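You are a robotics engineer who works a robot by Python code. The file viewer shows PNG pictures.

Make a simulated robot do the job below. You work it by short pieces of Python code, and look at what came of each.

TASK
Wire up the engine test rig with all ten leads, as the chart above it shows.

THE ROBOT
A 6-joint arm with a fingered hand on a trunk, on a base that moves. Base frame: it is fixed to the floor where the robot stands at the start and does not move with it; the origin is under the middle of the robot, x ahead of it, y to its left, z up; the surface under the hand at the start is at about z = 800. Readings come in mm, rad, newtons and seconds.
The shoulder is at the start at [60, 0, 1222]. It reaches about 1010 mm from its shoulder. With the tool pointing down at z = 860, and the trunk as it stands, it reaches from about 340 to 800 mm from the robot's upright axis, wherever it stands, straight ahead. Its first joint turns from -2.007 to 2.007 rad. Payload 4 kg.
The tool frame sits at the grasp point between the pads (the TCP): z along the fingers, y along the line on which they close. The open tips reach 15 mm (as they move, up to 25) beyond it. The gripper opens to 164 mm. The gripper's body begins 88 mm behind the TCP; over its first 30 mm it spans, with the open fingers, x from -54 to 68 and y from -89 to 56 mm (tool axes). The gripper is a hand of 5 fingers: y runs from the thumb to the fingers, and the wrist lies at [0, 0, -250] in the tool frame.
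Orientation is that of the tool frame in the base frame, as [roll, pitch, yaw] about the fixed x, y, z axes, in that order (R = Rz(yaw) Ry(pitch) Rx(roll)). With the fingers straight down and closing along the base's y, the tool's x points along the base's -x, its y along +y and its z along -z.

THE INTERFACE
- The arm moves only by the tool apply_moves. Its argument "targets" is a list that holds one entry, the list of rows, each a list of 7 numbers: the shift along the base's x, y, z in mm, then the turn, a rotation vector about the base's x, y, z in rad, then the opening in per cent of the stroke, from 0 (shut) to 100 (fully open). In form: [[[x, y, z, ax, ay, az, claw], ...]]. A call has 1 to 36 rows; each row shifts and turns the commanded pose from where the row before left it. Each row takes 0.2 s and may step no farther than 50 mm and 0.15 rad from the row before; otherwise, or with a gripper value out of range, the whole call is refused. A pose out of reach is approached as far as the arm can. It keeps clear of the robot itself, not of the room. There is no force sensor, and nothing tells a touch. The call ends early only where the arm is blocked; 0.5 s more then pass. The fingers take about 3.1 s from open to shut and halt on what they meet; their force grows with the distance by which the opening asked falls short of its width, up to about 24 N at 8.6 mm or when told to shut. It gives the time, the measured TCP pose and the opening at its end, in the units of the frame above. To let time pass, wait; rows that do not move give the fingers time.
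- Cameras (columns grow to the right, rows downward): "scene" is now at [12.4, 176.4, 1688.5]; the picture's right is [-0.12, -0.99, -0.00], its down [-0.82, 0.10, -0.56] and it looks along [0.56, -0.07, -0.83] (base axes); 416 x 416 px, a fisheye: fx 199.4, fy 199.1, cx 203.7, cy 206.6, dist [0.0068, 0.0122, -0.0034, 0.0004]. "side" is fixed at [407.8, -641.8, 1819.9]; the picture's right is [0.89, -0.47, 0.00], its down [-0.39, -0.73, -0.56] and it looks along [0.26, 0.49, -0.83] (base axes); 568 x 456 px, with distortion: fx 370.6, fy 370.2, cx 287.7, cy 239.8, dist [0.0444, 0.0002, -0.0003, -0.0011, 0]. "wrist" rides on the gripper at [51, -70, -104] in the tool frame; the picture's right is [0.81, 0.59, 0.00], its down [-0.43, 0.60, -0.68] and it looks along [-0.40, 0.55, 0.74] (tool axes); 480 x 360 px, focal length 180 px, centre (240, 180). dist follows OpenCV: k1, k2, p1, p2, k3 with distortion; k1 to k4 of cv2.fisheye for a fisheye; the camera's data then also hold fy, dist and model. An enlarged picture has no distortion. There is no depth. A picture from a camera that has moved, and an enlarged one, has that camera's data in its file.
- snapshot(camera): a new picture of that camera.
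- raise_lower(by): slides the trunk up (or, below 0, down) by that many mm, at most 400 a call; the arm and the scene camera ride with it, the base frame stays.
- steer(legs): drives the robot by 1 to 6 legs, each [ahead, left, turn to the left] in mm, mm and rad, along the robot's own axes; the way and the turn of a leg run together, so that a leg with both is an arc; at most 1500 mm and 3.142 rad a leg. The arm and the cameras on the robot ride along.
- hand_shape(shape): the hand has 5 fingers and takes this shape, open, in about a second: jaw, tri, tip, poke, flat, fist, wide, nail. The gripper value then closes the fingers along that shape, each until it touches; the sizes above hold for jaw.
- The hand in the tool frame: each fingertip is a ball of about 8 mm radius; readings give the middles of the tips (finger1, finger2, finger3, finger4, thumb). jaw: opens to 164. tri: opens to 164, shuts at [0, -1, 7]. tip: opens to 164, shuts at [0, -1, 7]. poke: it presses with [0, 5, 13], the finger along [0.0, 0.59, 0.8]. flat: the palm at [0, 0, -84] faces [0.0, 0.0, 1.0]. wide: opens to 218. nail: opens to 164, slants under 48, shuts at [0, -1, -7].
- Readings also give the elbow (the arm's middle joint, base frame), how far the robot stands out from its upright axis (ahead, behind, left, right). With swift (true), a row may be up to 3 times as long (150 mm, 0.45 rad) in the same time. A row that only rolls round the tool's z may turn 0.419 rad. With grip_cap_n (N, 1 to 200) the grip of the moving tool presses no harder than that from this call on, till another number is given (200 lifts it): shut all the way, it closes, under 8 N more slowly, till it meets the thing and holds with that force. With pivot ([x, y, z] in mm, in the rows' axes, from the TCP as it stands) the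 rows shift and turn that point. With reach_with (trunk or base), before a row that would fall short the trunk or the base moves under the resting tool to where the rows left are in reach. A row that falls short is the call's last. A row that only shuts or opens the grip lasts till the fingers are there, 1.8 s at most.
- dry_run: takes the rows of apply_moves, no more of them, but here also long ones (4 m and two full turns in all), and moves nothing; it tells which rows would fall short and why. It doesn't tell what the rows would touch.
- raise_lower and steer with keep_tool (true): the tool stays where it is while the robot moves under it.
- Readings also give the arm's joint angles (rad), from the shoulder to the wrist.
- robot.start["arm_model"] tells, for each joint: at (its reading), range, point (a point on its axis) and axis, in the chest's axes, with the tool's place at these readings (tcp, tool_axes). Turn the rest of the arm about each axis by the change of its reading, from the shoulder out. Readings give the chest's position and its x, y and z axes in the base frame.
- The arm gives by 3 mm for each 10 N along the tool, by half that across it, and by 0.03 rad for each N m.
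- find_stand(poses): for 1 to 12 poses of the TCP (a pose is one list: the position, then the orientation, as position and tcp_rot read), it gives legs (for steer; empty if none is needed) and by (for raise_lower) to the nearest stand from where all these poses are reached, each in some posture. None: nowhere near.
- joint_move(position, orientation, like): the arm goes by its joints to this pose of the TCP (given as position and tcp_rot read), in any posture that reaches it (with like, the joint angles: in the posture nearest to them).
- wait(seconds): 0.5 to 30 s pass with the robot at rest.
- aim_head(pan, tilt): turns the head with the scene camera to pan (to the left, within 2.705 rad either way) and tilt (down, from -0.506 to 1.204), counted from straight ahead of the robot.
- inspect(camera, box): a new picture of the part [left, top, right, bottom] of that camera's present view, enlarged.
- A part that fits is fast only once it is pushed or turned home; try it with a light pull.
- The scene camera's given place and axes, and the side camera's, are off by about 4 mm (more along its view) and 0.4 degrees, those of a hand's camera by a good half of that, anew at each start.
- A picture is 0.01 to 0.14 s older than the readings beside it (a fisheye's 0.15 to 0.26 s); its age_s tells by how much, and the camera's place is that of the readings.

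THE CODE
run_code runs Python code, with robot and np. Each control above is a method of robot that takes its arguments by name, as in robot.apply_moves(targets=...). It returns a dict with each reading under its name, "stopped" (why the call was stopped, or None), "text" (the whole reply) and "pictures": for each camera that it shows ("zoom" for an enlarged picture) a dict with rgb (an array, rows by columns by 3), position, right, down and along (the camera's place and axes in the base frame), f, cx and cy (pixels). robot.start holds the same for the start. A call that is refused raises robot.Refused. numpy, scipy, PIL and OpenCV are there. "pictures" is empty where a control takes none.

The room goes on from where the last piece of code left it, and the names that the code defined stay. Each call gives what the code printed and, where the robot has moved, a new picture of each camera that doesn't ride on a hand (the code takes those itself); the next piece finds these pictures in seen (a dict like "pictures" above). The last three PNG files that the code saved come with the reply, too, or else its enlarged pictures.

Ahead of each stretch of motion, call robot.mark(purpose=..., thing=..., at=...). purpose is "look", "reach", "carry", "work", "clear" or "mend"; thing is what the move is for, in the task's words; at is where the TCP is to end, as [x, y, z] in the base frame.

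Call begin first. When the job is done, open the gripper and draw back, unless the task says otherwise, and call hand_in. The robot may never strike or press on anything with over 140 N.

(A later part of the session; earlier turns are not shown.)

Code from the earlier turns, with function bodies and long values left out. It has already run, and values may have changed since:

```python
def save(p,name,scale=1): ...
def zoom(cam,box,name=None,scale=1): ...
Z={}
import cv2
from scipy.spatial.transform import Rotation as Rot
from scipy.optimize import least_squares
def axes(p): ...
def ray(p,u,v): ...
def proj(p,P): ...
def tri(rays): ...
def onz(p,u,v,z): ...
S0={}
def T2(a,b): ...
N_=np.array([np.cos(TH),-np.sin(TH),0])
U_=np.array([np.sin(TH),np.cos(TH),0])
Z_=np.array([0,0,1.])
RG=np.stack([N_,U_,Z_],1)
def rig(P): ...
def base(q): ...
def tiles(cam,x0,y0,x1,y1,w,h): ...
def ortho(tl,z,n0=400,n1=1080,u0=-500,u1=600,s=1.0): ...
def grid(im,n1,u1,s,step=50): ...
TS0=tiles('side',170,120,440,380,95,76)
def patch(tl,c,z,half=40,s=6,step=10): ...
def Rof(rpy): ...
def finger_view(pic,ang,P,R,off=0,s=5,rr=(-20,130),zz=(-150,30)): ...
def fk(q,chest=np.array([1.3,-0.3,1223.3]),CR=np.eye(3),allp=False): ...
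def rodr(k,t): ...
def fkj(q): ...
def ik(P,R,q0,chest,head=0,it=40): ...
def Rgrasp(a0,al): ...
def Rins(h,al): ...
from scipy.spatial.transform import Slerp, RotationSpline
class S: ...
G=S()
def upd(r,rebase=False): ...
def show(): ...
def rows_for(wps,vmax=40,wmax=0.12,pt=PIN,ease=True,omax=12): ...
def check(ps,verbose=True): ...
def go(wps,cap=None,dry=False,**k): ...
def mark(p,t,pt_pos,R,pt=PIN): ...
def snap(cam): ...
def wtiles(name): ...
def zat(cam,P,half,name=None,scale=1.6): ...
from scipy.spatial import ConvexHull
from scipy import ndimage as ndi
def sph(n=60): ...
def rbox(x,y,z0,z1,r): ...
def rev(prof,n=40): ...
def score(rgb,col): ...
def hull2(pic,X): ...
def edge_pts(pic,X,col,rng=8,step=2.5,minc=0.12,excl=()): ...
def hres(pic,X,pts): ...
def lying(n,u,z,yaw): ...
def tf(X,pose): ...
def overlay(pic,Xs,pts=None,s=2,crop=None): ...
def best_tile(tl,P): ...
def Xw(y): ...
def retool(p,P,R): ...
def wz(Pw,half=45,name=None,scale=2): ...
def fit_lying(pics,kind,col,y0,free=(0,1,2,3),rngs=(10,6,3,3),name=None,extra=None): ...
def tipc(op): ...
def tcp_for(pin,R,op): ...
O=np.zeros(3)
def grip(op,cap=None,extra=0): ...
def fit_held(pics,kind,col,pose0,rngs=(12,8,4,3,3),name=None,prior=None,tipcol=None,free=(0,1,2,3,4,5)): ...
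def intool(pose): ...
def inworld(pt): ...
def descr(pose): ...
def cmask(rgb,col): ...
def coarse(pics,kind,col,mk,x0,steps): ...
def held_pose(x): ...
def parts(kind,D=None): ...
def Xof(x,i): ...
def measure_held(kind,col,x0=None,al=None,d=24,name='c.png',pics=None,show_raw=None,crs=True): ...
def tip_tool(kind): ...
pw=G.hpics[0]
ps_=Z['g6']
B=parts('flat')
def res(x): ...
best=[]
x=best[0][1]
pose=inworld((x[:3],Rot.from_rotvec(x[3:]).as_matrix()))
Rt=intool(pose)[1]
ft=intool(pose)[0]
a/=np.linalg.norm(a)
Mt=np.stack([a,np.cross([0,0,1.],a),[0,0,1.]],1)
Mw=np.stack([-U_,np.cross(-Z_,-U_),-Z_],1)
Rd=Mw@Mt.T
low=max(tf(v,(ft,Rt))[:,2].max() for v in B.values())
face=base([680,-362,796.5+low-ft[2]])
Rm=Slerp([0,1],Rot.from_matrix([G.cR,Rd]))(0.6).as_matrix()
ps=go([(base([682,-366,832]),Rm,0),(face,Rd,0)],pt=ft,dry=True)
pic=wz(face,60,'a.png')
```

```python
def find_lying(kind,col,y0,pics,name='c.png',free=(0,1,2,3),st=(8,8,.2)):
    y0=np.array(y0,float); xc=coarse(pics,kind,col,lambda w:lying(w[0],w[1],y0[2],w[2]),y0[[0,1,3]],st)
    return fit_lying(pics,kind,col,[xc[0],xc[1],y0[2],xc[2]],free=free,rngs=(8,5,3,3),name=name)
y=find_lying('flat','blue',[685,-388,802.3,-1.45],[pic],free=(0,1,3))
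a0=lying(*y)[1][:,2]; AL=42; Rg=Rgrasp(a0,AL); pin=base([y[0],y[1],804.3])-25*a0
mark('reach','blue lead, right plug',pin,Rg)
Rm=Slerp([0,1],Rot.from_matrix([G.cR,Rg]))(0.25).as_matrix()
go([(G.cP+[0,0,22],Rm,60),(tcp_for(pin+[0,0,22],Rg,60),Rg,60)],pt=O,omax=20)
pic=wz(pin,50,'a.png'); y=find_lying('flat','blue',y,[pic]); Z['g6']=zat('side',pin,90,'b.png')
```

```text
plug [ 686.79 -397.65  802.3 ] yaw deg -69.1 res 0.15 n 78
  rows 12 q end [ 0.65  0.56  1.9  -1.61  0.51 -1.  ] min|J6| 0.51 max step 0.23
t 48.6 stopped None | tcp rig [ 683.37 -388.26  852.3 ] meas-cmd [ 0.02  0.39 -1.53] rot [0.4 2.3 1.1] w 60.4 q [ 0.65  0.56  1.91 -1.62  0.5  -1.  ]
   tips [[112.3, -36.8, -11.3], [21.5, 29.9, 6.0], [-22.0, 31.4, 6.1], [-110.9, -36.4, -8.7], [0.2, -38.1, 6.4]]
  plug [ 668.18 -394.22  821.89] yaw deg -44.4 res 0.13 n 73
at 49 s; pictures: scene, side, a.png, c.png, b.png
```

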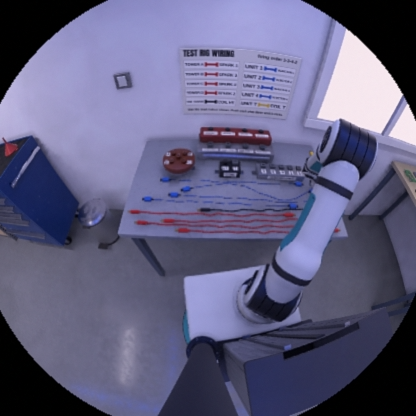

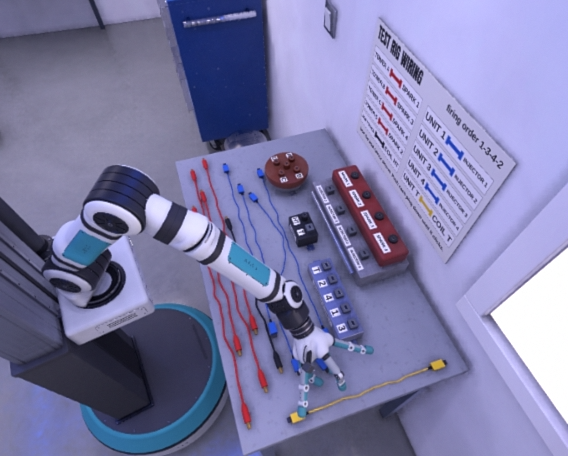

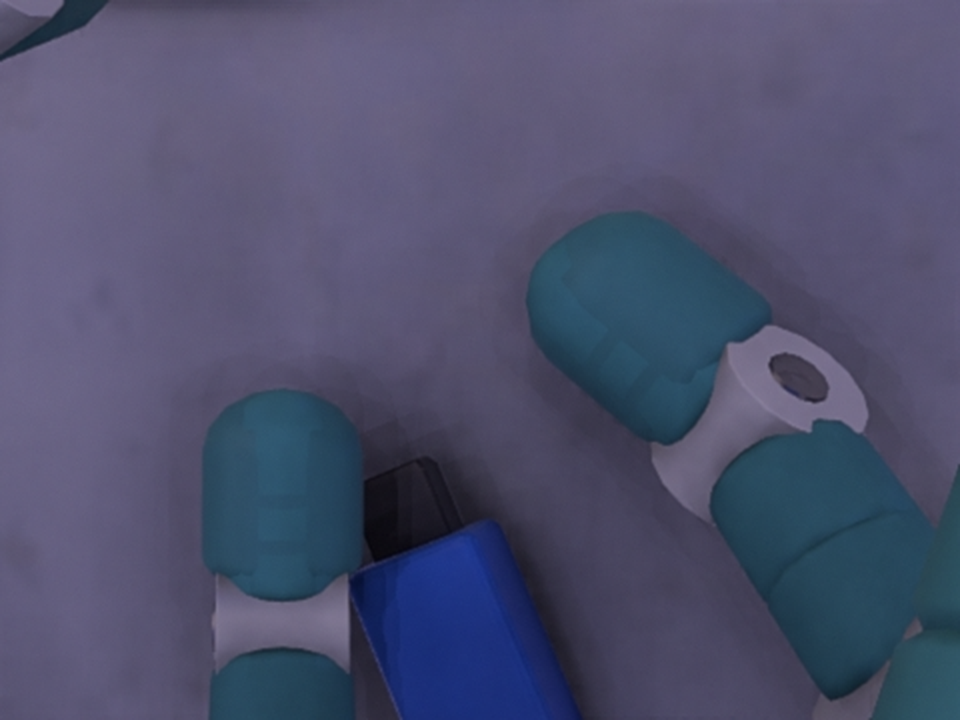

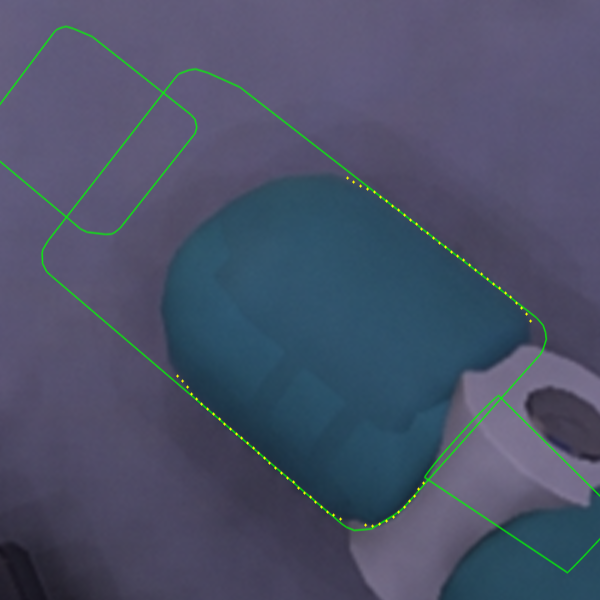

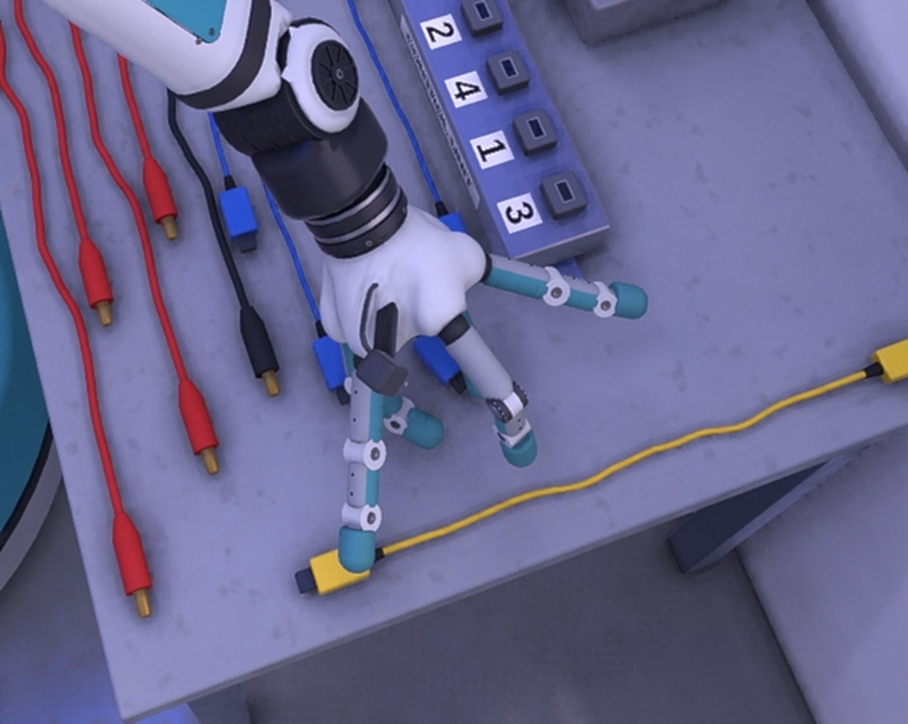

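```python
_edge_pts=edge_pts
def edge_pts(pic,X,col,rng=8,step=2.5,minc=0.12,excl=()):
    e=_edge_pts(pic,X,col,rng,step,minc,excl)
    if len(e)==0: return e
    key='_m'+col
    if key not in pic:
        m=cmask(pic['rgb'],col); t=cmask(pic['rgb'],'teal')
        pic[key]=(ndi.distance_transform_edt(~m),ndi.distance_transform_edt(~t))
    dm,dt=pic[key]; ij=(e[:,1].astype(int),e[:,0].astype(int))
    ok=dm[ij]<(3.5 if col not in('gold',) else 6)
    return e[ok]
def blobs(pic,col,z,c,half=70,s=2):
    im=ortho([pic],z,c[0]-half,c[0]+half,c[1]-half,c[1]+half,s); m=cmask(im,col)&(im.sum(2)>0)
    m=ndi.binary_opening(m,np.hypot(*np.mgrid[-9:10,-9:10])<=4.3*s); L,n=ndi.label(m); out=[]
    for i in range(1,n+1):
        yy,xx=np.nonzero(L==i)
        if len(yy)<120*s*s: continue
        q=np.stack([c[0]+half-yy/s,c[1]+half-xx/s],1); mu=q.mean(0); w,v=np.linalg.eigh(np.cov(q.T)); out.append((mu,v[:,1],len(yy)/s/s))
    return sorted(out,key=lambda b:np.linalg.norm(b[0]-np.array(c[:2])))
def locate(kind,col,c,yaw,pic,free=(0,1,2,3),name='c.png'):
    zc=802.3 if kind=='flat' else 803.3
    b=blobs(pic,col,zc,c)[0]; d=b[1]*np.sign(b[1]@[np.cos(yaw),np.sin(yaw)]); f=b[0]+d*(16.7 if kind=='flat' else 20)
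    return find_lying(kind,col,[f[0],f[1],zc,np.arctan2(d[1],d[0])],[pic],name=name,free=free,st=(4,4,.15))
pic=wz(base([668,-335,802]),55,'a.png'); print(blobs(pic,'blue',802,(668,-335)))
y=locate('flat','blue',(668,-335),-1.3,pic,free=(0,1,3))
Z['g6']=zat('side',base([680,-100,802]),130,'b.png')
```

```text
[(array([ 684.51, -332.71]), array([-0.31,  0.95]), 890.0)]
  plug [ 689.38 -349.13  802.3 ] yaw deg -70.7 res 0.42 n 117
at 49 s; pictures: a.png, c.png, b.png
```

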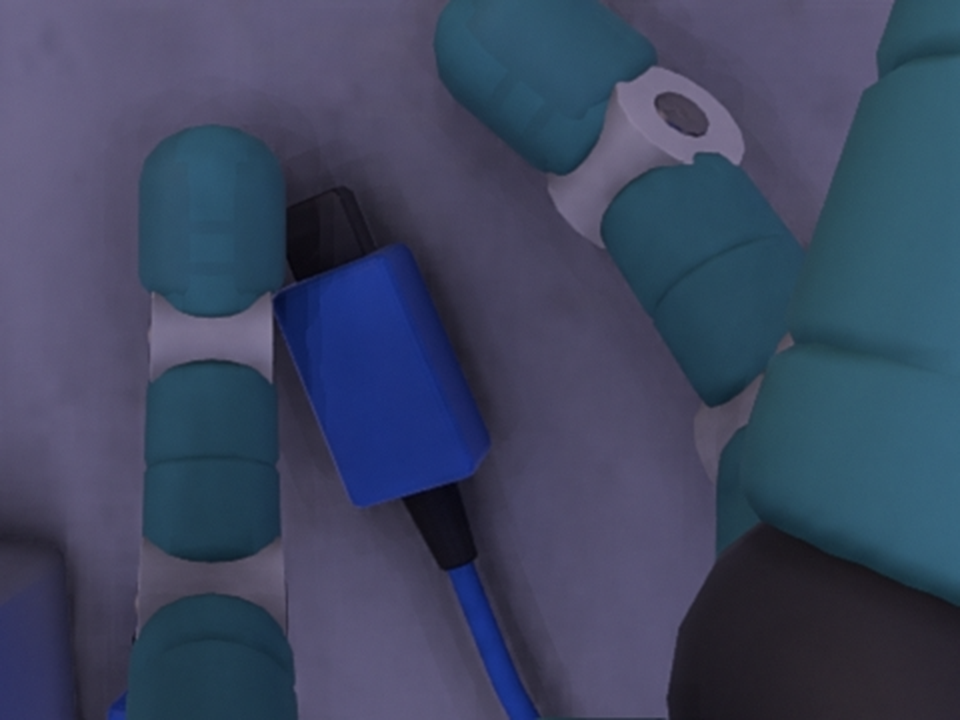

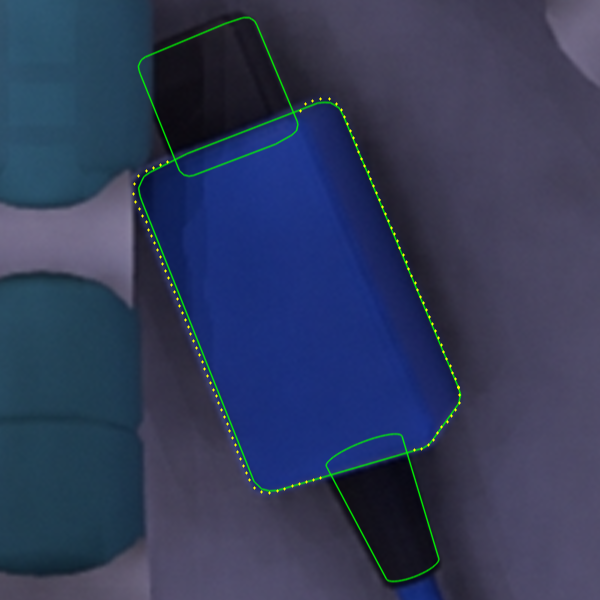

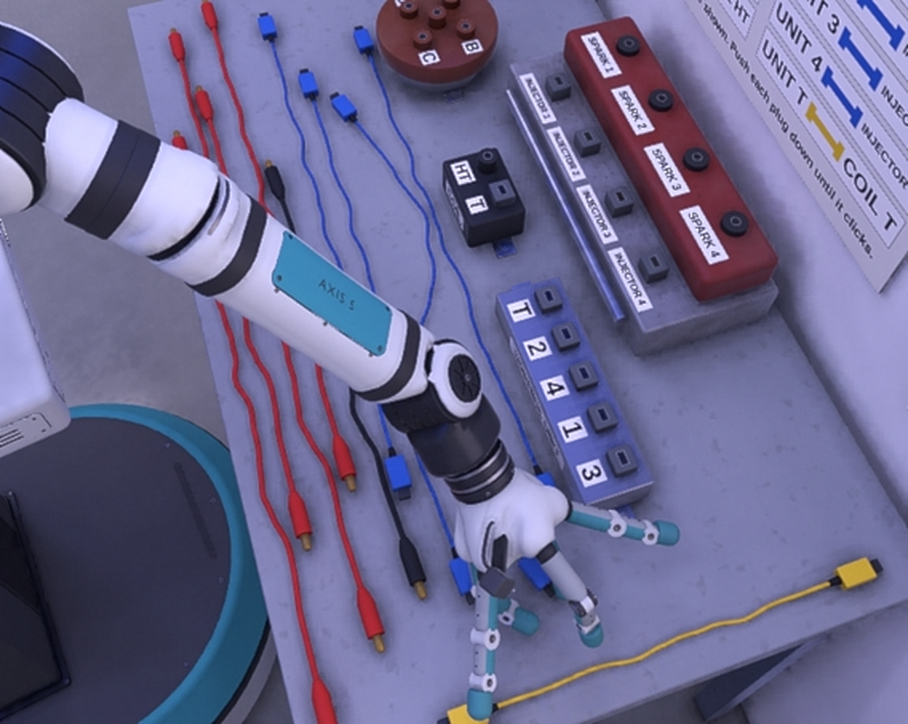

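```python
a0=lying(*y)[1][:,2]; ah=lying(0,0,0,np.radians(-75))[1][:,2]; AL=44; Rg=Rgrasp(ah,AL); pin=base([y[0],y[1],804.0])-24.5*a0
mark('reach','blue lead, right plug',pin,Rg)
go([(tcp_for(pin+[0,0,20]+a0*8,Rg,60),Rg,60),(tcp_for(pin+[0,0,1],Rg,60),Rg,60)],pt=O,vmax=18)
pic=wz(pin,45); y2=fit_lying([pic],'flat','blue',y,name='c.png')
a0=lying(*y2)[1][:,2]; pin=base([y2[0],y2[1],y2[2]+1.2])-24.5*a0
go([(tcp_for(pin,Rg,52),Rg,52),(tcp_for(pin,Rg,46),Rg,44),(tcp_for(pin,Rg,43),Rg,39),(tcp_for(pin,Rg,43),Rg,35.5)],pt=O,omax=6.5,ease=False)
pose=measure_held('flat','blue',al=46,show_raw='a.png')
```

```text
rows 5 q end [ 0.55  0.59  1.9  -1.45  0.61 -0.98] min|J6| 0.53 max step 0.09
t 50.1 stopped None | tcp rig [ 685.45 -339.96  834.3 ] meas-cmd [-0.04  1.82  2.32] rot [-2.7  3.4  3.5] w 60.4 q [ 0.55  0.59  1.9  -1.45  0.61 -0.99]
   tips [[112.3, -36.8, -11.3], [21.7, 29.5, 6.4], [-21.9, 27.5, 6.2], [-110.9, -36.4, -8.7], [0.2, -38.1, 6.4]]
  plug [ 687.27 -351.36  804.74] yaw deg -70.6 res 0.22 n 146
  rows 4 q end [ 0.55  0.6   1.91 -1.47  0.61 -0.96] min|J6| 0.61 max step 0.01
t 51.9 stopped None | tcp rig [ 683.01 -339.23  829.3 ] meas-cmd [0.89 0.17 1.33] rot [-2.7  3.4  3.5] w 35.4 q [ 0.55  0.59  1.92 -1.47  0.61 -0.96]
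   tips [[112.4, -36.8, -9.8], [17.4, 22.4, 7.3], [-16.6, 20.4, 7.4], [-110.1, -35.0, -8.1], [0.4, -24.9, 6.0]]
  held: face [-1.1   5.6  28.04] alpha,lean,roll [43.92 -2.07 -1.33] | pinch behind face 25.9 off axis [ 0.64 -2.96  0.  ] thumb [  2.56 -37.21   5.22] (np.float64(0.19), 218)
at 52 s; pictures: scene, side, a.png, c.png
```

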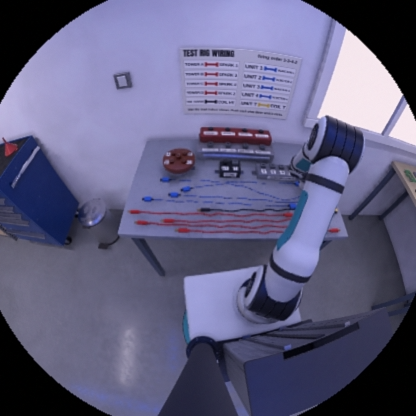

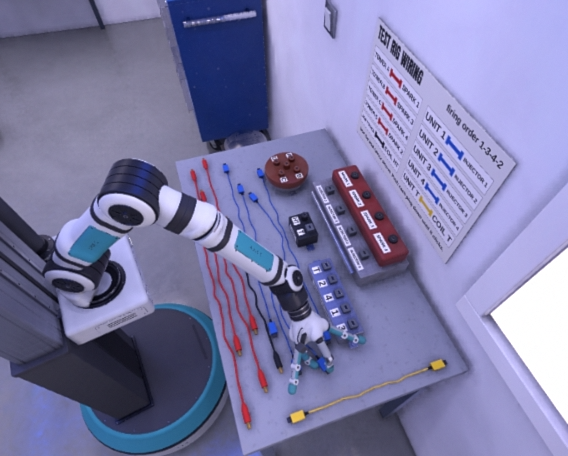

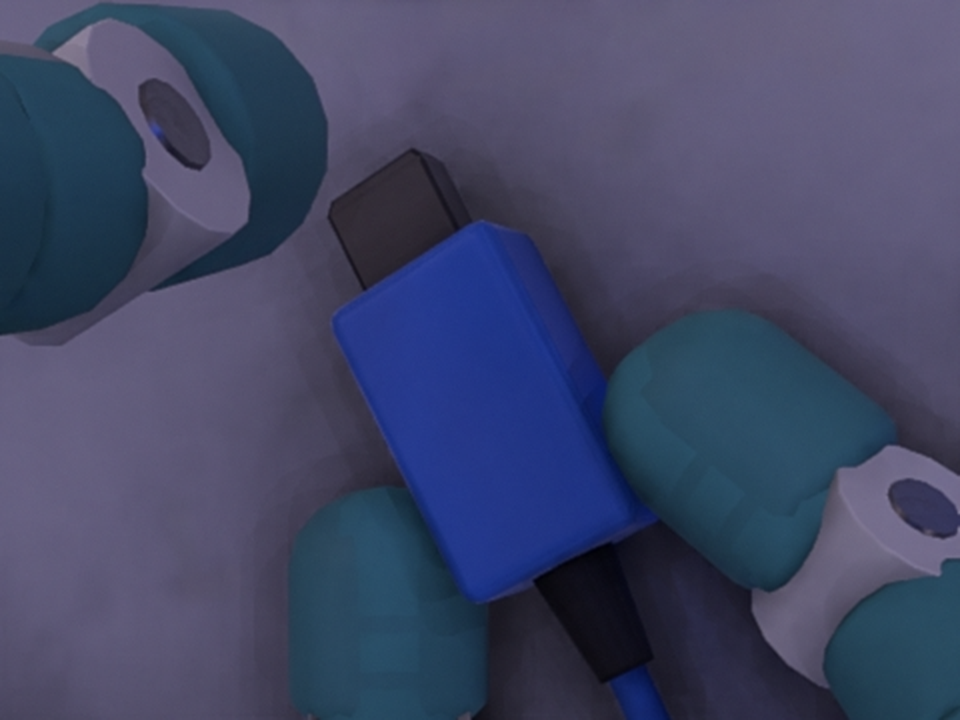

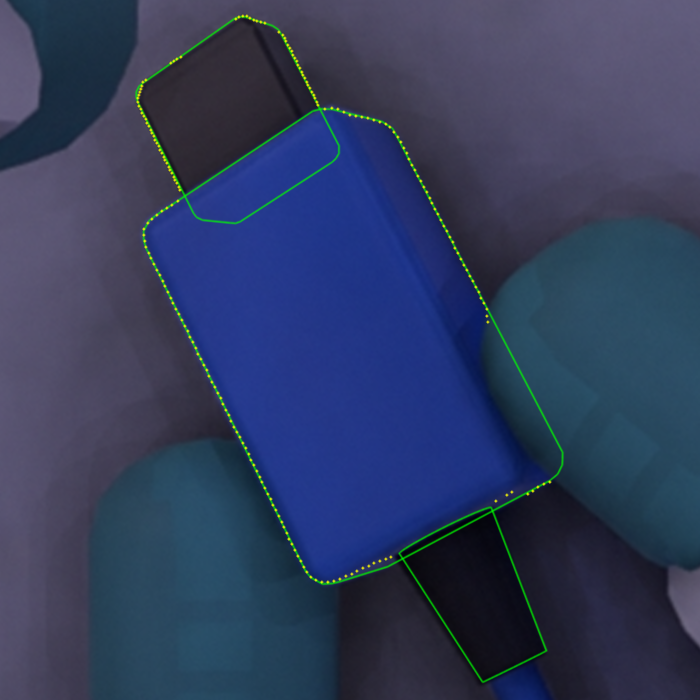

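```python
SK={k:rig(v) for k,v in S0.items()}
G.plugged={}
def obstacles():
    bx=[('table',(426,1047),(-470,556),(760,795)),('unit',(742,814),(-298,-47),(795,836)),('coil',(744,812),(41,135),(795,848)),('block',(866,1042),(-142,238),(795,849)),('cover',(940,1024),(-130,227),(849,900)),('wall',(1052,1200),(-900,900),(0,2000))]
    cy=[('cap',(806.3,334.7),80,(795,860))]
    for k,s in SK.items():
        if k[0] in 'UI' or k=='CT': bx.append((k,(s[0]-11.5,s[0]+11.5),(s[1]-12.5,s[1]+12.5),(830,s[2])))
        else: cy.append((k,s[:2],14 if k[0]=='S' else 12,(830,s[2])))
        if k in G.plugged:
            if k[0] in 'UI' or k=='CT':
                bx.append(('plug'+k,(s[0]-7.3,s[0]+7.3),(s[1]-10,s[1]+10),(s[2],s[2]+34))); cy.append(('boot'+k,s[:2],4,(s[2],s[2]+50)))
            else: cy+= [('plug'+k,s[:2],8.3,(s[2],s[2]+38)),('boot'+k,s[:2],5,(s[2],s[2]+52))]
    return bx,cy
def hand_sph(op,shape='tri'):
    r=(op+16)/2; out=[]
    for nm,ang in [('f1',-18),('f2',54),('f3',126),('f4',198),('th',-90)]:
        e=np.array([np.cos(np.radians(ang)),np.sin(np.radians(ang)),0])
        if shape=='tri' and nm in('f1','f4'): pts=[(42,-93),(80,-53),(101,-29),(118,-10)]
        else:
            rr=[8,32,41,90]; pts=[(42,-93),(np.interp(r,rr,[50,60,63,74]),np.interp(r,rr,[-39,-42,-43,-48])),(np.interp(r,rr,[27,47,53,85]),np.interp(r,rr,[-9,-11,-12,-18])),(r,7)]
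        for i in range(3):
            for t in np.linspace(0,1,5 if i==0 else 4)[(1 if i else 0):]:
                p=np.array(pts[i])*(1-t)+np.array(pts[i+1])*t; out.append((nm,p[0]*e+p[1]*Z_,10.5 if i==0 else 9.3 if (i==1 or t<1) else 8))
        for z,rad in((-100,37),(-120,33)): out.append(('palm',rad*e+z*Z_,19))
    out+=[('cam',np.array([57,-78,-114.]),17),('cam',np.array([40,-55,-122.]),14),('neck',np.array([0,0,-150.]),42),('neck',np.array([0,0,-195.]),50),('wrist',np.array([0,0,-250.]),68)]
    return [o[0] for o in out],np.array([o[1] for o in out]),np.array([o[2] for o in out])
def clearance(P,R,op,shape='tri',extra=None):
    nm,C,rad=hand_sph(op,shape)
    if extra is not None: nm=nm+['plug']*len(extra[0]); C=np.vstack([C,extra[0]]); rad=np.r_[rad,extra[1]]
    Q=rig(C@R.T+P); bx,cy=obstacles(); out={}
    def put(k,d):
        for g in set(nm):
            m=np.array([x==g for x in nm]); out[(g,k)]=d[m].min()
    for k,a,b,c in bx:
        lo=np.array([a[0],b[0],c[0]]); hi=np.array([a[1],b[1],c[1]]); q=np.maximum(lo-Q,Q-hi); d=np.linalg.norm(np.maximum(q,0),axis=1)+np.minimum(q.max(1),0)-rad
        if d.min()<25: put(k,d)
    for k,c,r,zz in cy:
        q=np.stack([np.linalg.norm(Q[:,:2]-c,axis=1)-r,np.maximum(zz[0]-Q[:,2],Q[:,2]-zz[1])],1); d=np.linalg.norm(np.maximum(q,0),axis=1)+np.minimum(q.max(1),0)-rad
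        if d.min()<25: put(k,d)
    return out
def clear_path(ps,op,thr=8,shape='tri',held=False):
    ex=None
    if held: ex=(tf(np.array([[0,0,8.],[0,0,-6],[0,0,-22]]),G.held),[5,9,9])
    w={}
    for i,(P,R) in enumerate(ps):
        for k,d in clearance(P,R,op,shape,ex).items():
            if d<thr and d<w.get(k,(99,))[0]: w[k]=(round(d,1),i)
    print('  near:',{'-'.join(k):(float(v[0]),v[1]) for k,v in sorted(w.items(),key=lambda a:a[1][0])})
def slerp(A,B,t): return Slerp([0,1],Rot.from_matrix([A,B]))(t).as_matrix()
tt=tip_tool('flat'); t0=G.cP+G.cR@tt; Ri=Rins(-N_,30); tg=S0['U2']+[0,0,20]
wp=[(t0+[0,0,18],slerp(G.cR,Ri,.03),35.5),(base([715,-290,868]),slerp(G.cR,Ri,.4),35.5),(base([785,-160,882]),slerp(G.cR,Ri,.9),35.5),(tg,Ri,35.5)]
ps=go(wp,pt=tt,dry=True); clear_path(ps,35,held=True)
```

```text
rows 20 q end [ 0.46  0.39  1.88  0.4   0.39 -0.63] min|J6| 0.39 max step 0.15
  near: {}
at 52 s; pictures: none, as the robot has not moved
```

```python
mark('carry','blue lead to UNIT 2',tg,Ri,tt)
go(wp,pt=tt)
pose=measure_held('flat','blue',al=52,d=25.5)
pic=wz(S0['U2']+[0,0,12],55,'a.png'); Z['g6']=zat('side',S0['U2'],80,'b.png')
print('tip rig',rig(pose[0]+pose[1][:,2]*11.1),'axis',rig(pose[1][:,2]))
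```

```text
rows 20 q end [ 0.46  0.39  1.88  0.4   0.39 -0.63] min|J6| 0.39 max step 0.15
t 57.1 stopped None | tcp rig [ 778.24 -121.06  900.8 ] meas-cmd [-0.07  1.75  1.09] rot [ 0.   1.  -1.1] w 34.1 q [ 0.45  0.38  1.89  0.39  0.4  -0.62]
   tips [[113.0, -37.5, -11.7], [16.5, 21.1, 6.8], [-16.5, 21.8, 7.3], [-108.6, -35.5, -7.0], [0.3, -24.9, 6.8]]
  held: face [-1.14  4.93 27.55] alpha,lean,roll [46.94 -1.67 -1.53] | pinch behind face 26.1 off axis [ 0.48 -3.69 -0.  ] thumb [  2.61 -35.47   7.58] (np.float64(0.18), 245)
tip rig [ 793.09 -124.29  867.69] axis [-0.29 -0.03 -0.96]
at 57 s; pictures: scene, side, c.png, a.png, b.png
```

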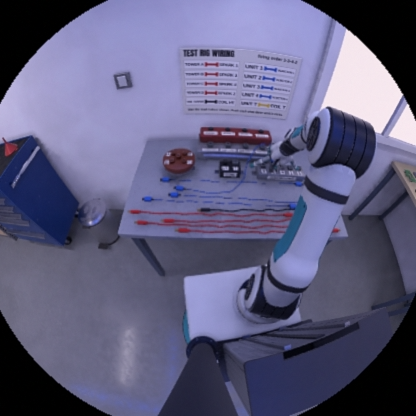

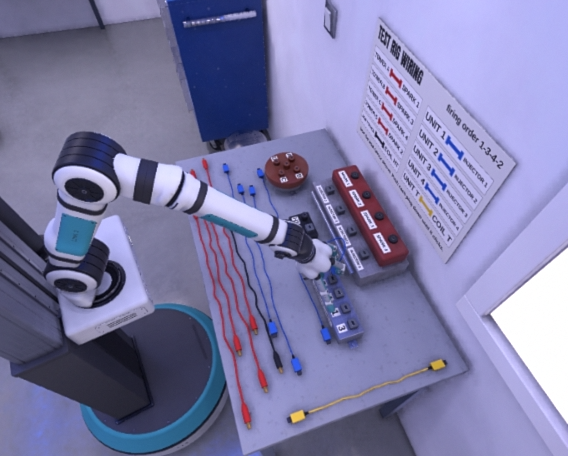

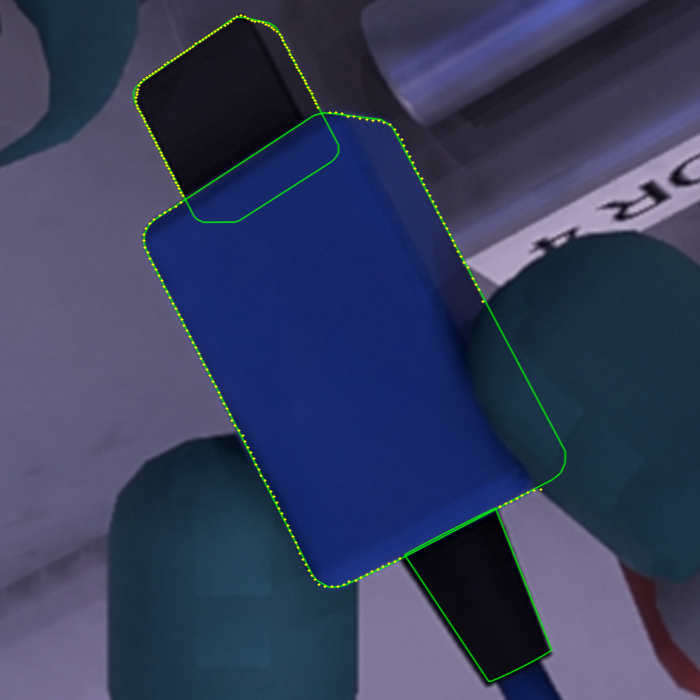

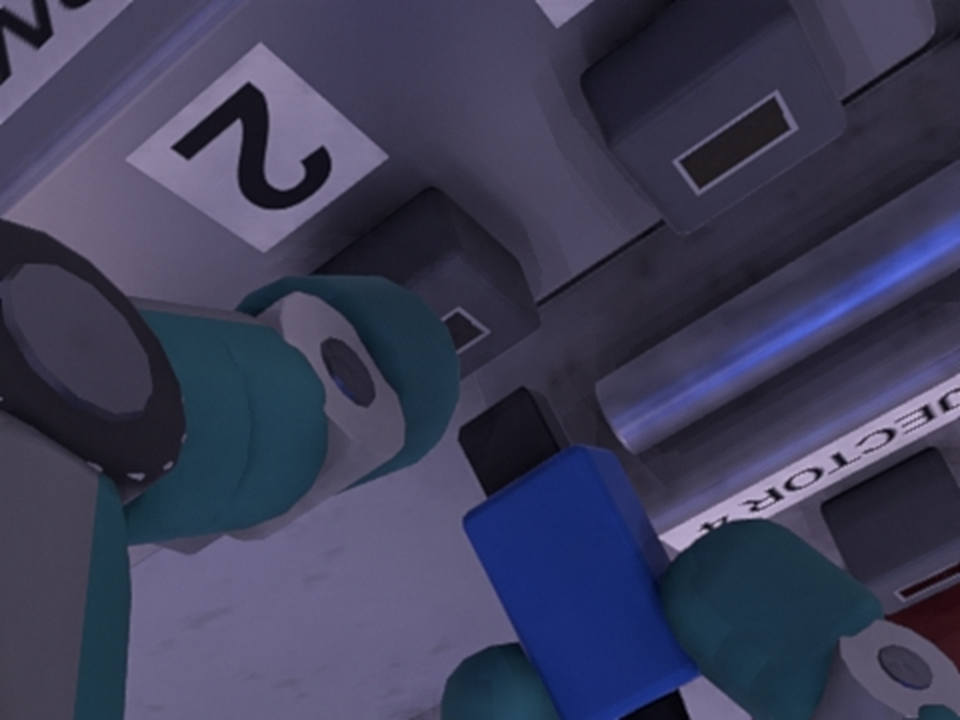

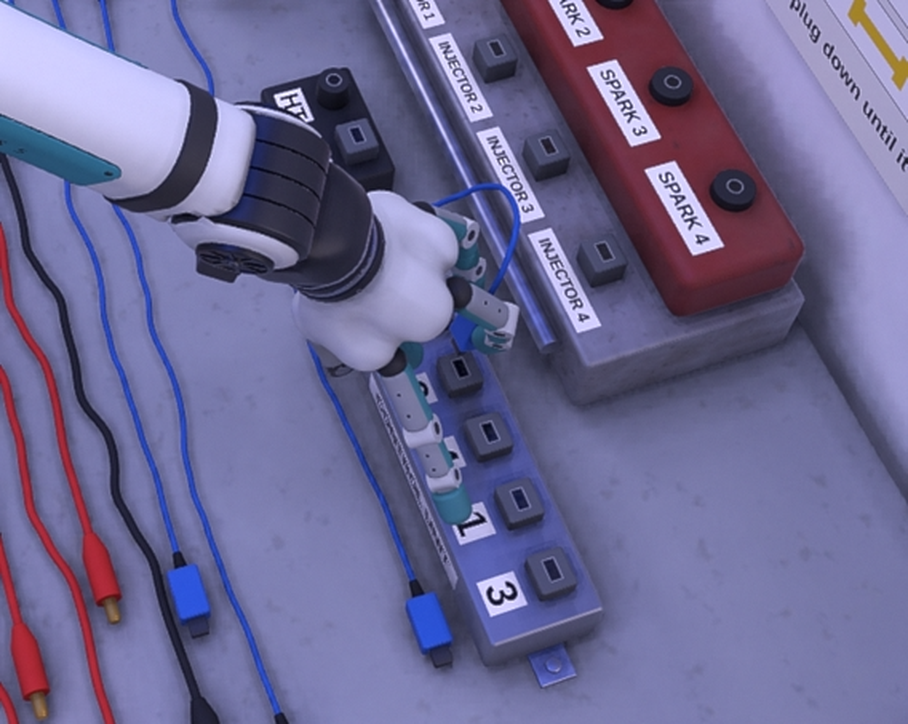

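```python
# tidy model of the sockets (rig axes)
SM={}
for i,k in enumerate(['UT','U2','U4','U1','U3']): SM[k]=np.array([794.6,-172.45+48*(2-i),847.3])
for i in range(4): SM['I%d'%(i+1)]=np.array([910.6,48.6+90*(1.5-i),874.4]); SM['S%d'%(i+1)]=np.array([997.0,48.4+90*(1.5-i),910.3])
SM['HT']=np.array([793.5,113,863.1]); SM['CT']=np.array([793.5,65,859.6]); SM['M']=np.array([806.4,334.8,880.9])
for k,(a,b) in dict(A=(1,1),B=(1,-1),C=(-1,-1),D=(-1,1)).items(): SM[k]=np.array([806.4+28.28*a,334.8+28.28*b,874.8])
RIM=dict(w=14.4,d=7.9,r=5.15)
def isflat(k): return k[0] in 'UI' or k=='CT'
def rim_pts(k,RIM=RIM):
    if isflat(k):
        w,d=RIM['w']/2,RIM['d']/2; P=[];T=[]
        for t in np.linspace(-.8,.8,16): P+=[[d,t*w,0],[-d,t*w,0]]; T+=[[0,1,0]]*2
        for t in np.linspace(-.65,.65,8): P+=[[t*d,w,0],[t*d,-w,0]]; T+=[[1,0,0]]*2
        return np.array(P,float),np.array(T,float)
    t=np.linspace(0,2*np.pi,40,endpoint=False); return RIM['r']*np.stack([np.cos(t),np.sin(t),0*t],1),np.stack([-np.sin(t),np.cos(t),0*t],1)
def ridge(pic):
    if '_r' not in pic:
        g=pic['rgb'].astype(np.float32)[...,:2].mean(2); sg=max(0.8,0.25*pic['f']/np.linalg.norm(base(SM['U2'])-pic['position'])) if pic['position'][2]>1300 else 1.0
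        op=cv2.morphologyEx(cv2.GaussianBlur(g,(0,0),sg*.8),cv2.MORPH_TOPHAT,cv2.getStructuringElement(cv2.MORPH_ELLIPSE,(11,11))); pic['_r']=op
    return pic['_r']
def samp(im,uv): return ndi.map_coordinates(im,[uv[...,1]-.5,uv[...,0]-.5],order=1,mode='constant')
def fit_rims(items,off0=(0,0,0),search=4.,name=None,zsig=3.,R=RIM,quiet=False,ret=False):
    """items: (picture, socket); one common shift of the rig"""
    off=np.array(off0,float); loc={}
    for j,(p,k) in enumerate(items):
        P,T=rim_pts(k,R); g=np.arange(-search,search+.01,.25); D=np.array([[a,b,0] for a in g for b in g])
        v=samp(ridge(p),proj(p,base((SM[k]+off+D[:,None]+P[None]).reshape(-1,3)))).reshape(len(D),-1); sc=np.sqrt(np.minimum(v,60)).mean(1)-0.01*np.linalg.norm(D,axis=1)
        loc[j]=off+D[np.argmax(sc)]
    obs=[]
    for j,(p,k) in enumerate(items):
        P,T=rim_pts(k,R); X=SM[k]+loc[j]+P; uv=proj(p,base(X)); t=proj(p,base(X+T*.1))-uv; nr=np.stack([t[:,1],-t[:,0]],1); nr/=np.linalg.norm(nr,axis=1)[:,None]
        s=np.arange(-3,3.01,.2); v=samp(ridge(p),uv[:,None]+s[None,:,None]*nr[:,None]); m=v.max(1); i=v.argmax(1); ok=(m>max(10,.4*np.percentile(m,90)))&(i>1)&(i<len(s)-2)
        w=np.maximum(v-.55*m[:,None],0); c=(w*s).sum(1)/(w.sum(1)+1e-9); obs.append((p,k,P[ok],(uv+c[:,None]*nr)[ok],nr[ok]))
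    def res(o): return np.concatenate([((proj(p,base(SM[k]+o+P)).reshape(-1,2)-q)*nr).sum(1) for p,k,P,q,nr in obs if len(P)]+[[(o[2]-off0[2])/zsig]*4])
    s=least_squares(res,np.mean(list(loc.values()),0),loss='soft_l1',f_scale=.4); off=s.x
    if not quiet: print('  rims: shift',off,'res',np.median(abs(s.fun)).round(2),[(k,len(P)) for p,k,P,q,nr in obs])
    if name:
        ims=[]
        for p,k,P,q,nr in obs:
            im=cv2.resize(p['rgb'],None,fx=3,fy=3,interpolation=cv2.INTER_CUBIC); im=np.clip(im*1.5,0,255).astype(np.uint8)
            for x in proj(p,base(SM[k]+off+rim_pts(k,R)[0])): cv2.circle(im,tuple(np.round(x*3-.5).astype(int).tolist()),1,(0,255,0),-1)
            c=proj(p,base(SM[k]+off))*3; ims.append(cv2.getRectSubPix(im,(400,400),(float(c[0]),float(c[1]))))
        save(np.hstack(ims),name)
    return (off,obs) if ret else off
# rim size from the side camera
it=[(best_tile(TS0,base(SM[k])),k) for k in ['U2','U4','U1']]
for w,d in [(14,7.5),(14.4,7.9),(14.8,8.3)]: fit_rims(it,R=dict(w=w,d=d,r=5),zsig=.3)
pT=wz(base(SM['UT']),30); p2=wz(base(SM['U2']),30); pI=wz(base(SM['I4']),30)
off=fit_rims([(pT,'UT'),(p2,'U2')],name='a.png')
pS=zat('side',base(SM['U2']+[0,0,10]),38); offS=fit_rims([(pS,'U2'),(pS,'U4')],zsig=.3,name='b.png')
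pose_s=(pose[0]+base(offS-off),pose[1]); save(overlay(pS,[tf(v,pose_s) for v in parts('flat').values()],None,4,700),'c.png')
tip=rig(pose[0]+pose[1][:,2]*11.1); print('tip - hole',tip-(SM['U2']+off))
```

```text
rims: shift [-0.25 -0.9   0.03] res 0.57 [('U2', 48), ('U4', 48), ('U1', 48)]
  rims: shift [-0.25 -0.89  0.03] res 0.4 [('U2', 48), ('U4', 48), ('U1', 48)]
  rims: shift [-0.23 -0.88  0.02] res 0.33 [('U2', 48), ('U4', 48), ('U1', 48)]
  rims: shift [ 1.34e+03 -1.04e+08 -3.74e-06] res 0.16 [('UT', 15), ('U2', 4)]
  rims: shift [-0.07 -0.86  0.01] res 0.35 [('U2', 48), ('U4', 48)]
tip - hole [-1.34e+03  1.04e+08  2.04e+01]
at 57 s; pictures: a.png, b.png, c.png
```

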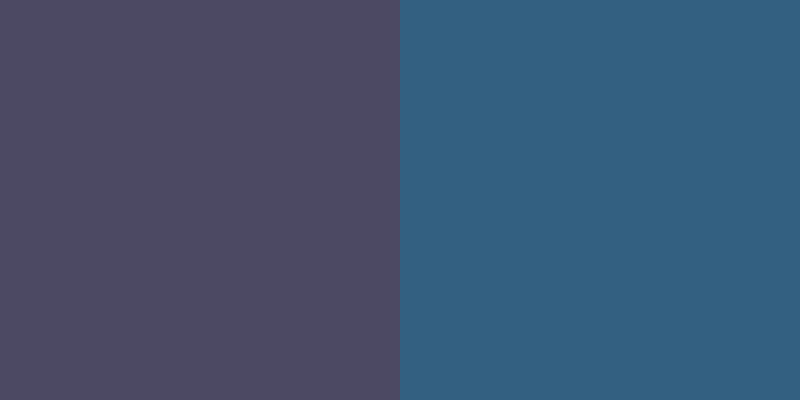

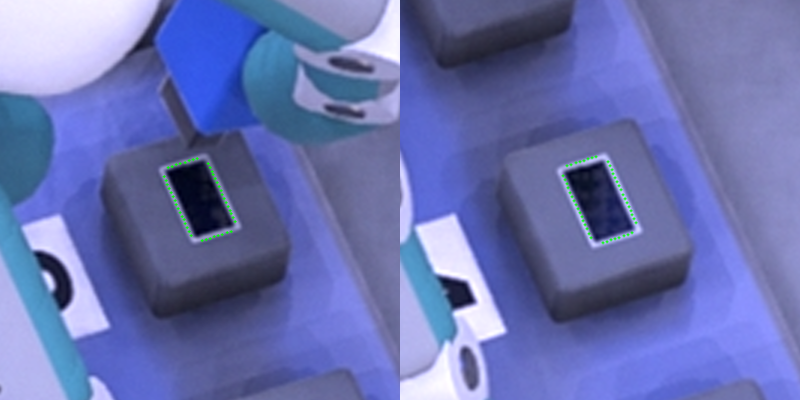

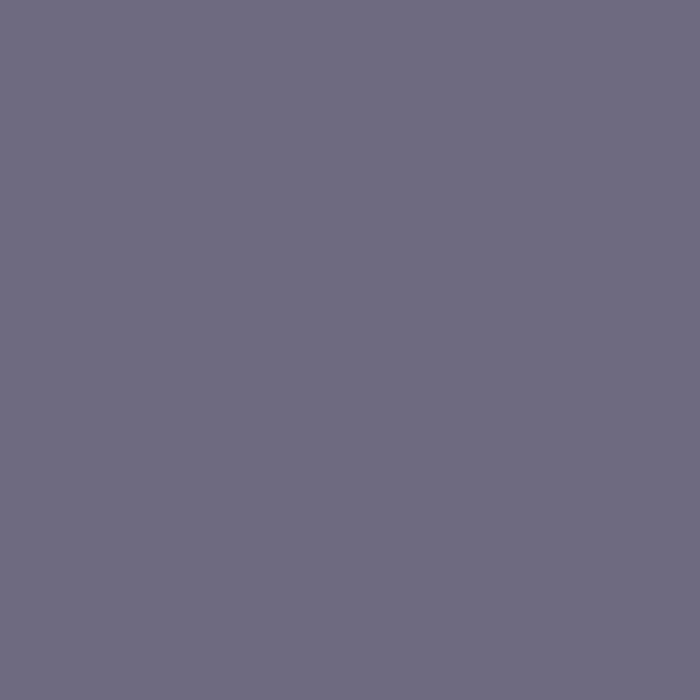

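```python
RIM.update(w=14.7,d=8.2)
im=ortho([pT,p2],847.3,770,825,-150,-55,10); im=np.clip(im*1.6,0,255).astype(np.uint8); save(grid(im,825,-55,10,10),'a.png')
save(np.clip(ridge(pT)*3,0,255).astype(np.uint8),'b.png'); print(pT['f'])
```

```text
1078.9
at 57 s; pictures: a.png, b.png
```

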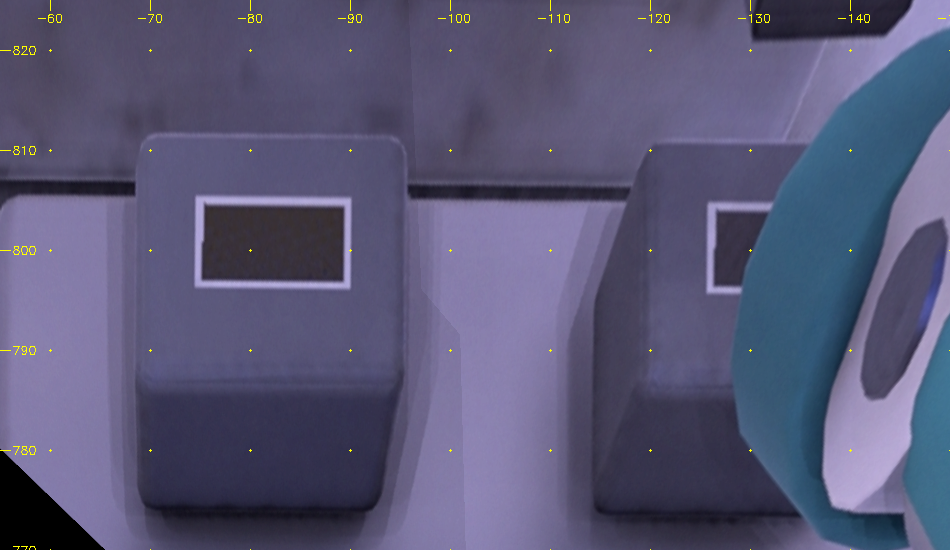

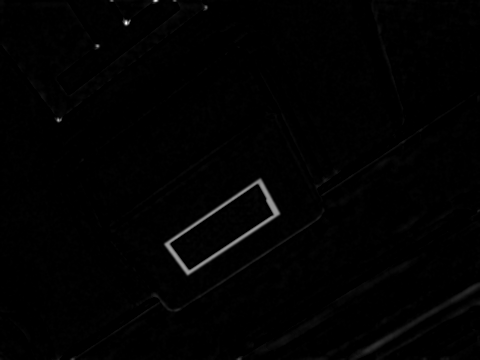

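```python
RIM.update(w=14.2,d=7.9)
off=fit_rims([(pT,'UT'),(p2,'U2')],off0=(-1.6,-5.3,5.7),search=2.5,name='a.png',zsig=10)
for w,d in [(14,7.7),(14,8),(14.4,8)]: fit_rims([(pT,'UT'),(p2,'U2')],off0=off,search=1.5,zsig=10,R=dict(w=w,d=d))
pose_s=(pose[0]+base(offS-off),pose[1]); save(overlay(pS,[tf(v,pose_s) for v in parts('flat').values()],None,4,700),'c.png')
tip=rig(pose[0]+pose[1][:,2]*11.1); print('tip - hole',tip-(SM['U2']+off))
for c in G.camlog[-12::3]: print(c[3].T@(c[4]-c[0]),c[3].T@(c[4]-c[2]))
pH=zat('scene',base(SM['U2']+[0,0,10]),30,'b.png',2.2)
```

```text
rims: shift [-2.4  -5.19  6.77] res 0.25 [('UT', 48), ('U2', 17)]
  rims: shift [-2.49 -5.13  6.82] res 0.38 [('UT', 48), ('U2', 17)]
  rims: shift [-2.28 -5.16  6.67] res 0.28 [('UT', 48), ('U2', 16)]
  rims: shift [-2.38 -5.29  6.75] res 0.38 [('UT', 48), ('U2', 17)]
tip - hole [ 0.89  5.35 13.62]
[  50.93  -70.37 -103.85] [  51.86  -69.67 -102.67]
[  50.7   -68.01 -104.9 ] [  50.86  -69.39 -105.65]
[  49.57  -70.   -105.28] [  50.47  -68.99 -104.4 ]
[  53.25  -68.51 -104.88] [  51.5   -68.99 -103.9 ]
at 57 s; pictures: a.png, c.png, b.png
```

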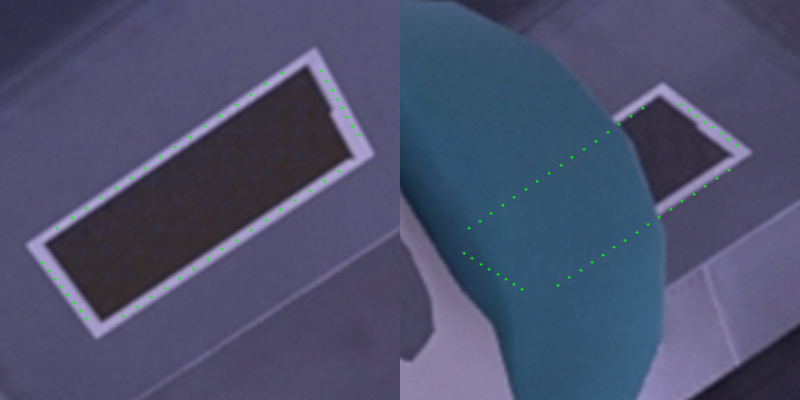

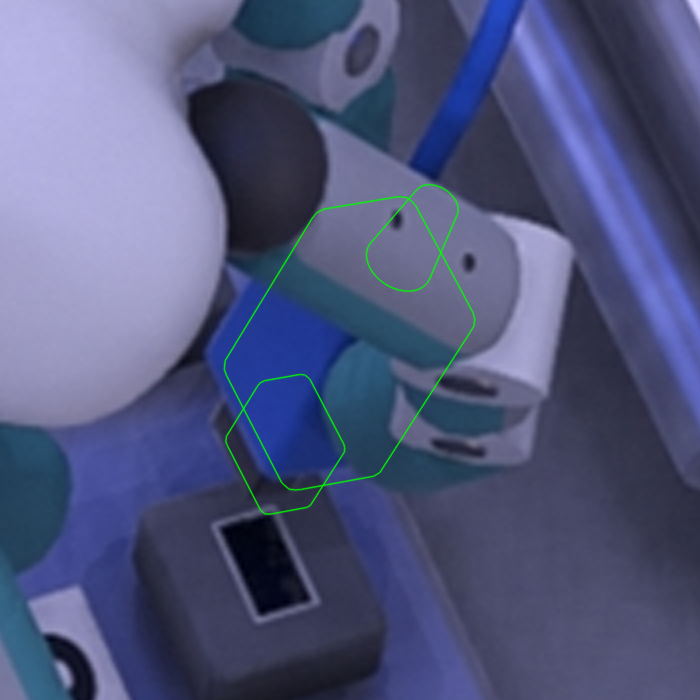

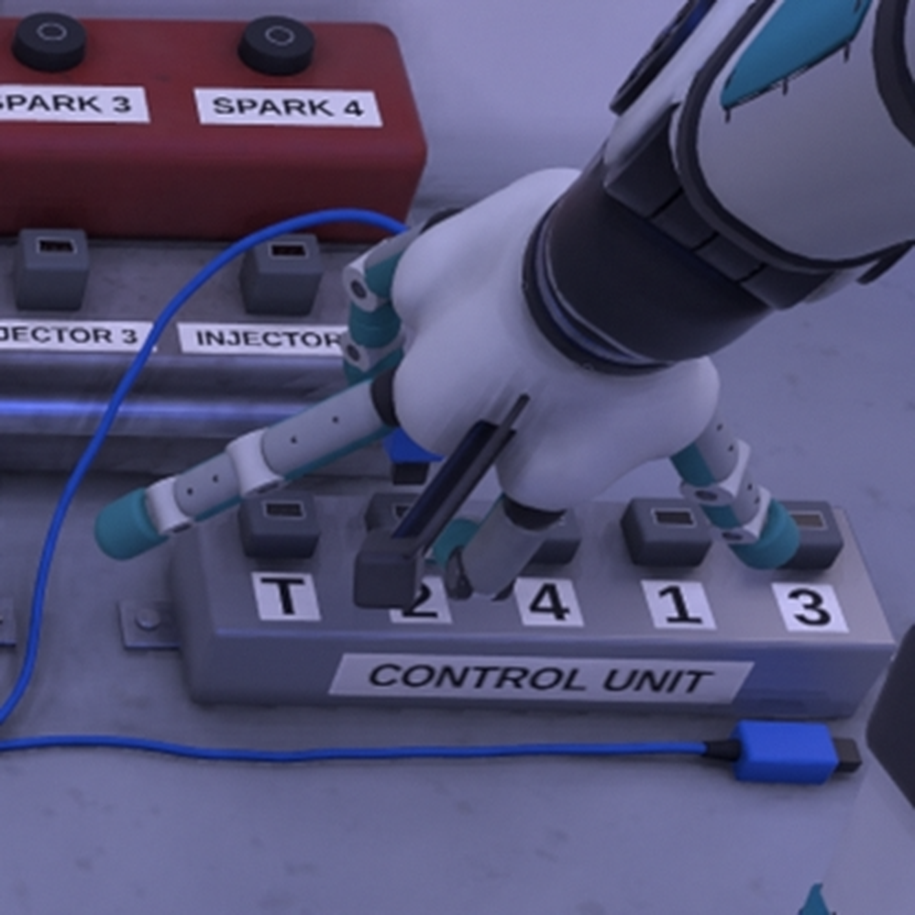

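```python
def shifted(p,d): q={k:v for k,v in p.items()}; q['position']=np.array(p['position'])+base(d); return q
offH=fit_rims([(pH,'UT'),(pH,'U1'),(pH,'I4'),(pH,'I3')],search=5,zsig=.3,name='b.png')
pw=G.hpics[0]; PT=parts('flat'); mid=(G.tips[1]+G.tips[2])/2
_,obs=fit_rims([(pT,'UT'),(p2,'U2')],off0=off,search=1.5,zsig=10,ret=True)
# picked in the side view: near-left body corners (4x crop of 700 px)
c=np.vstack([hull2(pS,tf(v,pose_s))[0] for v in PT.values()]); c=(c.min(0)+c.max(0))/2
def sidepx(x,y): return c+(np.array([x,y])-349.5)/4
ps_edge=np.array([sidepx(*q) for q in [(214,338),(228,315),(246,288),(212,375),(230,415),(248,450),(260,470),(280,477),(305,473)]])
def model(x):
    return (pose[0]+x[:3],Rot.from_rotvec(x[3:6]).as_matrix()@pose[1]),off+x[6:9]
M={k:tf(v,pose) for k,v in PT.items()}
e1=edge_pts(pw,M['body'],'blue',rng=3,excl=[M['tip'],M['boot']]); e2=edge_pts(pw,M['tip'],'dark',rng=3,excl=[M['body']],step=1.5,minc=.06)
def res(x,wt=3):
    ps,o=model(x)
    r=[hres(pw,tf(PT['body'],ps),e1)*.3,hres(pw,tf(PT['tip'],ps),e2)*.3]
    r+=[((proj(p,base(SM[k]+o+P)).reshape(-1,2)-q)*nr).sum(1)*.5 for p,k,P,q,nr in obs]
    r+=[wt*hres(shifted(pS,o-offS),tf(PT['body'],ps),ps_edge)]
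    return np.concatenate(r)
for wt in (0,3):
    s=least_squares(res,np.zeros(9),args=(wt,),loss='soft_l1',f_scale=.3,x_scale='jac'); ps,o=model(s.x); tip=rig(ps[0]+ps[1][:,2]*11.1)
    print(wt,'move plug',rig(s.x[:3]),'rot',np.degrees(s.x[3:6]),'socket',o,'tip-hole',tip-SM['U2']-o,'side res',hres(shifted(pS,o-offS),tf(PT['body'],ps),ps_edge))
save(np.hstack([overlay(shifted(pS,o-offS),[tf(v,ps) for v in PT.values()],ps_edge,4,600),overlay(shifted(pH,o-offH),[tf(v,ps) for v in PT.values()],None,6,600)]),'c.png')
```

```text
rims: shift [ 0.52 -0.81  0.03] res 0.91 [('UT', 48), ('U1', 33), ('I4', 42), ('I3', 37)]
  rims: shift [-2.41 -5.19  6.78] res 0.24 [('UT', 48), ('U2', 17)]
0 move plug [ 0.04 -0.01 -0.01] rot [-0.05 -0.14  0.07] socket [-2.42 -5.18  6.79] tip-hole [ 0.98  5.32 13.58] side res [ 5.44  5.43  5.08  3.44  3.81  3.83  3.47 -0.17 -3.93]
3 move plug [-1.52  0.66  1.  ] rot [-0.66  0.29 -2.09] socket [-1.43 -5.33  5.99] tip-hole [-1.65  6.15 15.41] side res [ 0.28  0.3  -0.01 -0.03  0.16 -0.17 -0.76 -1.11 -1.24]
at 57 s; pictures: b.png, c.png
```

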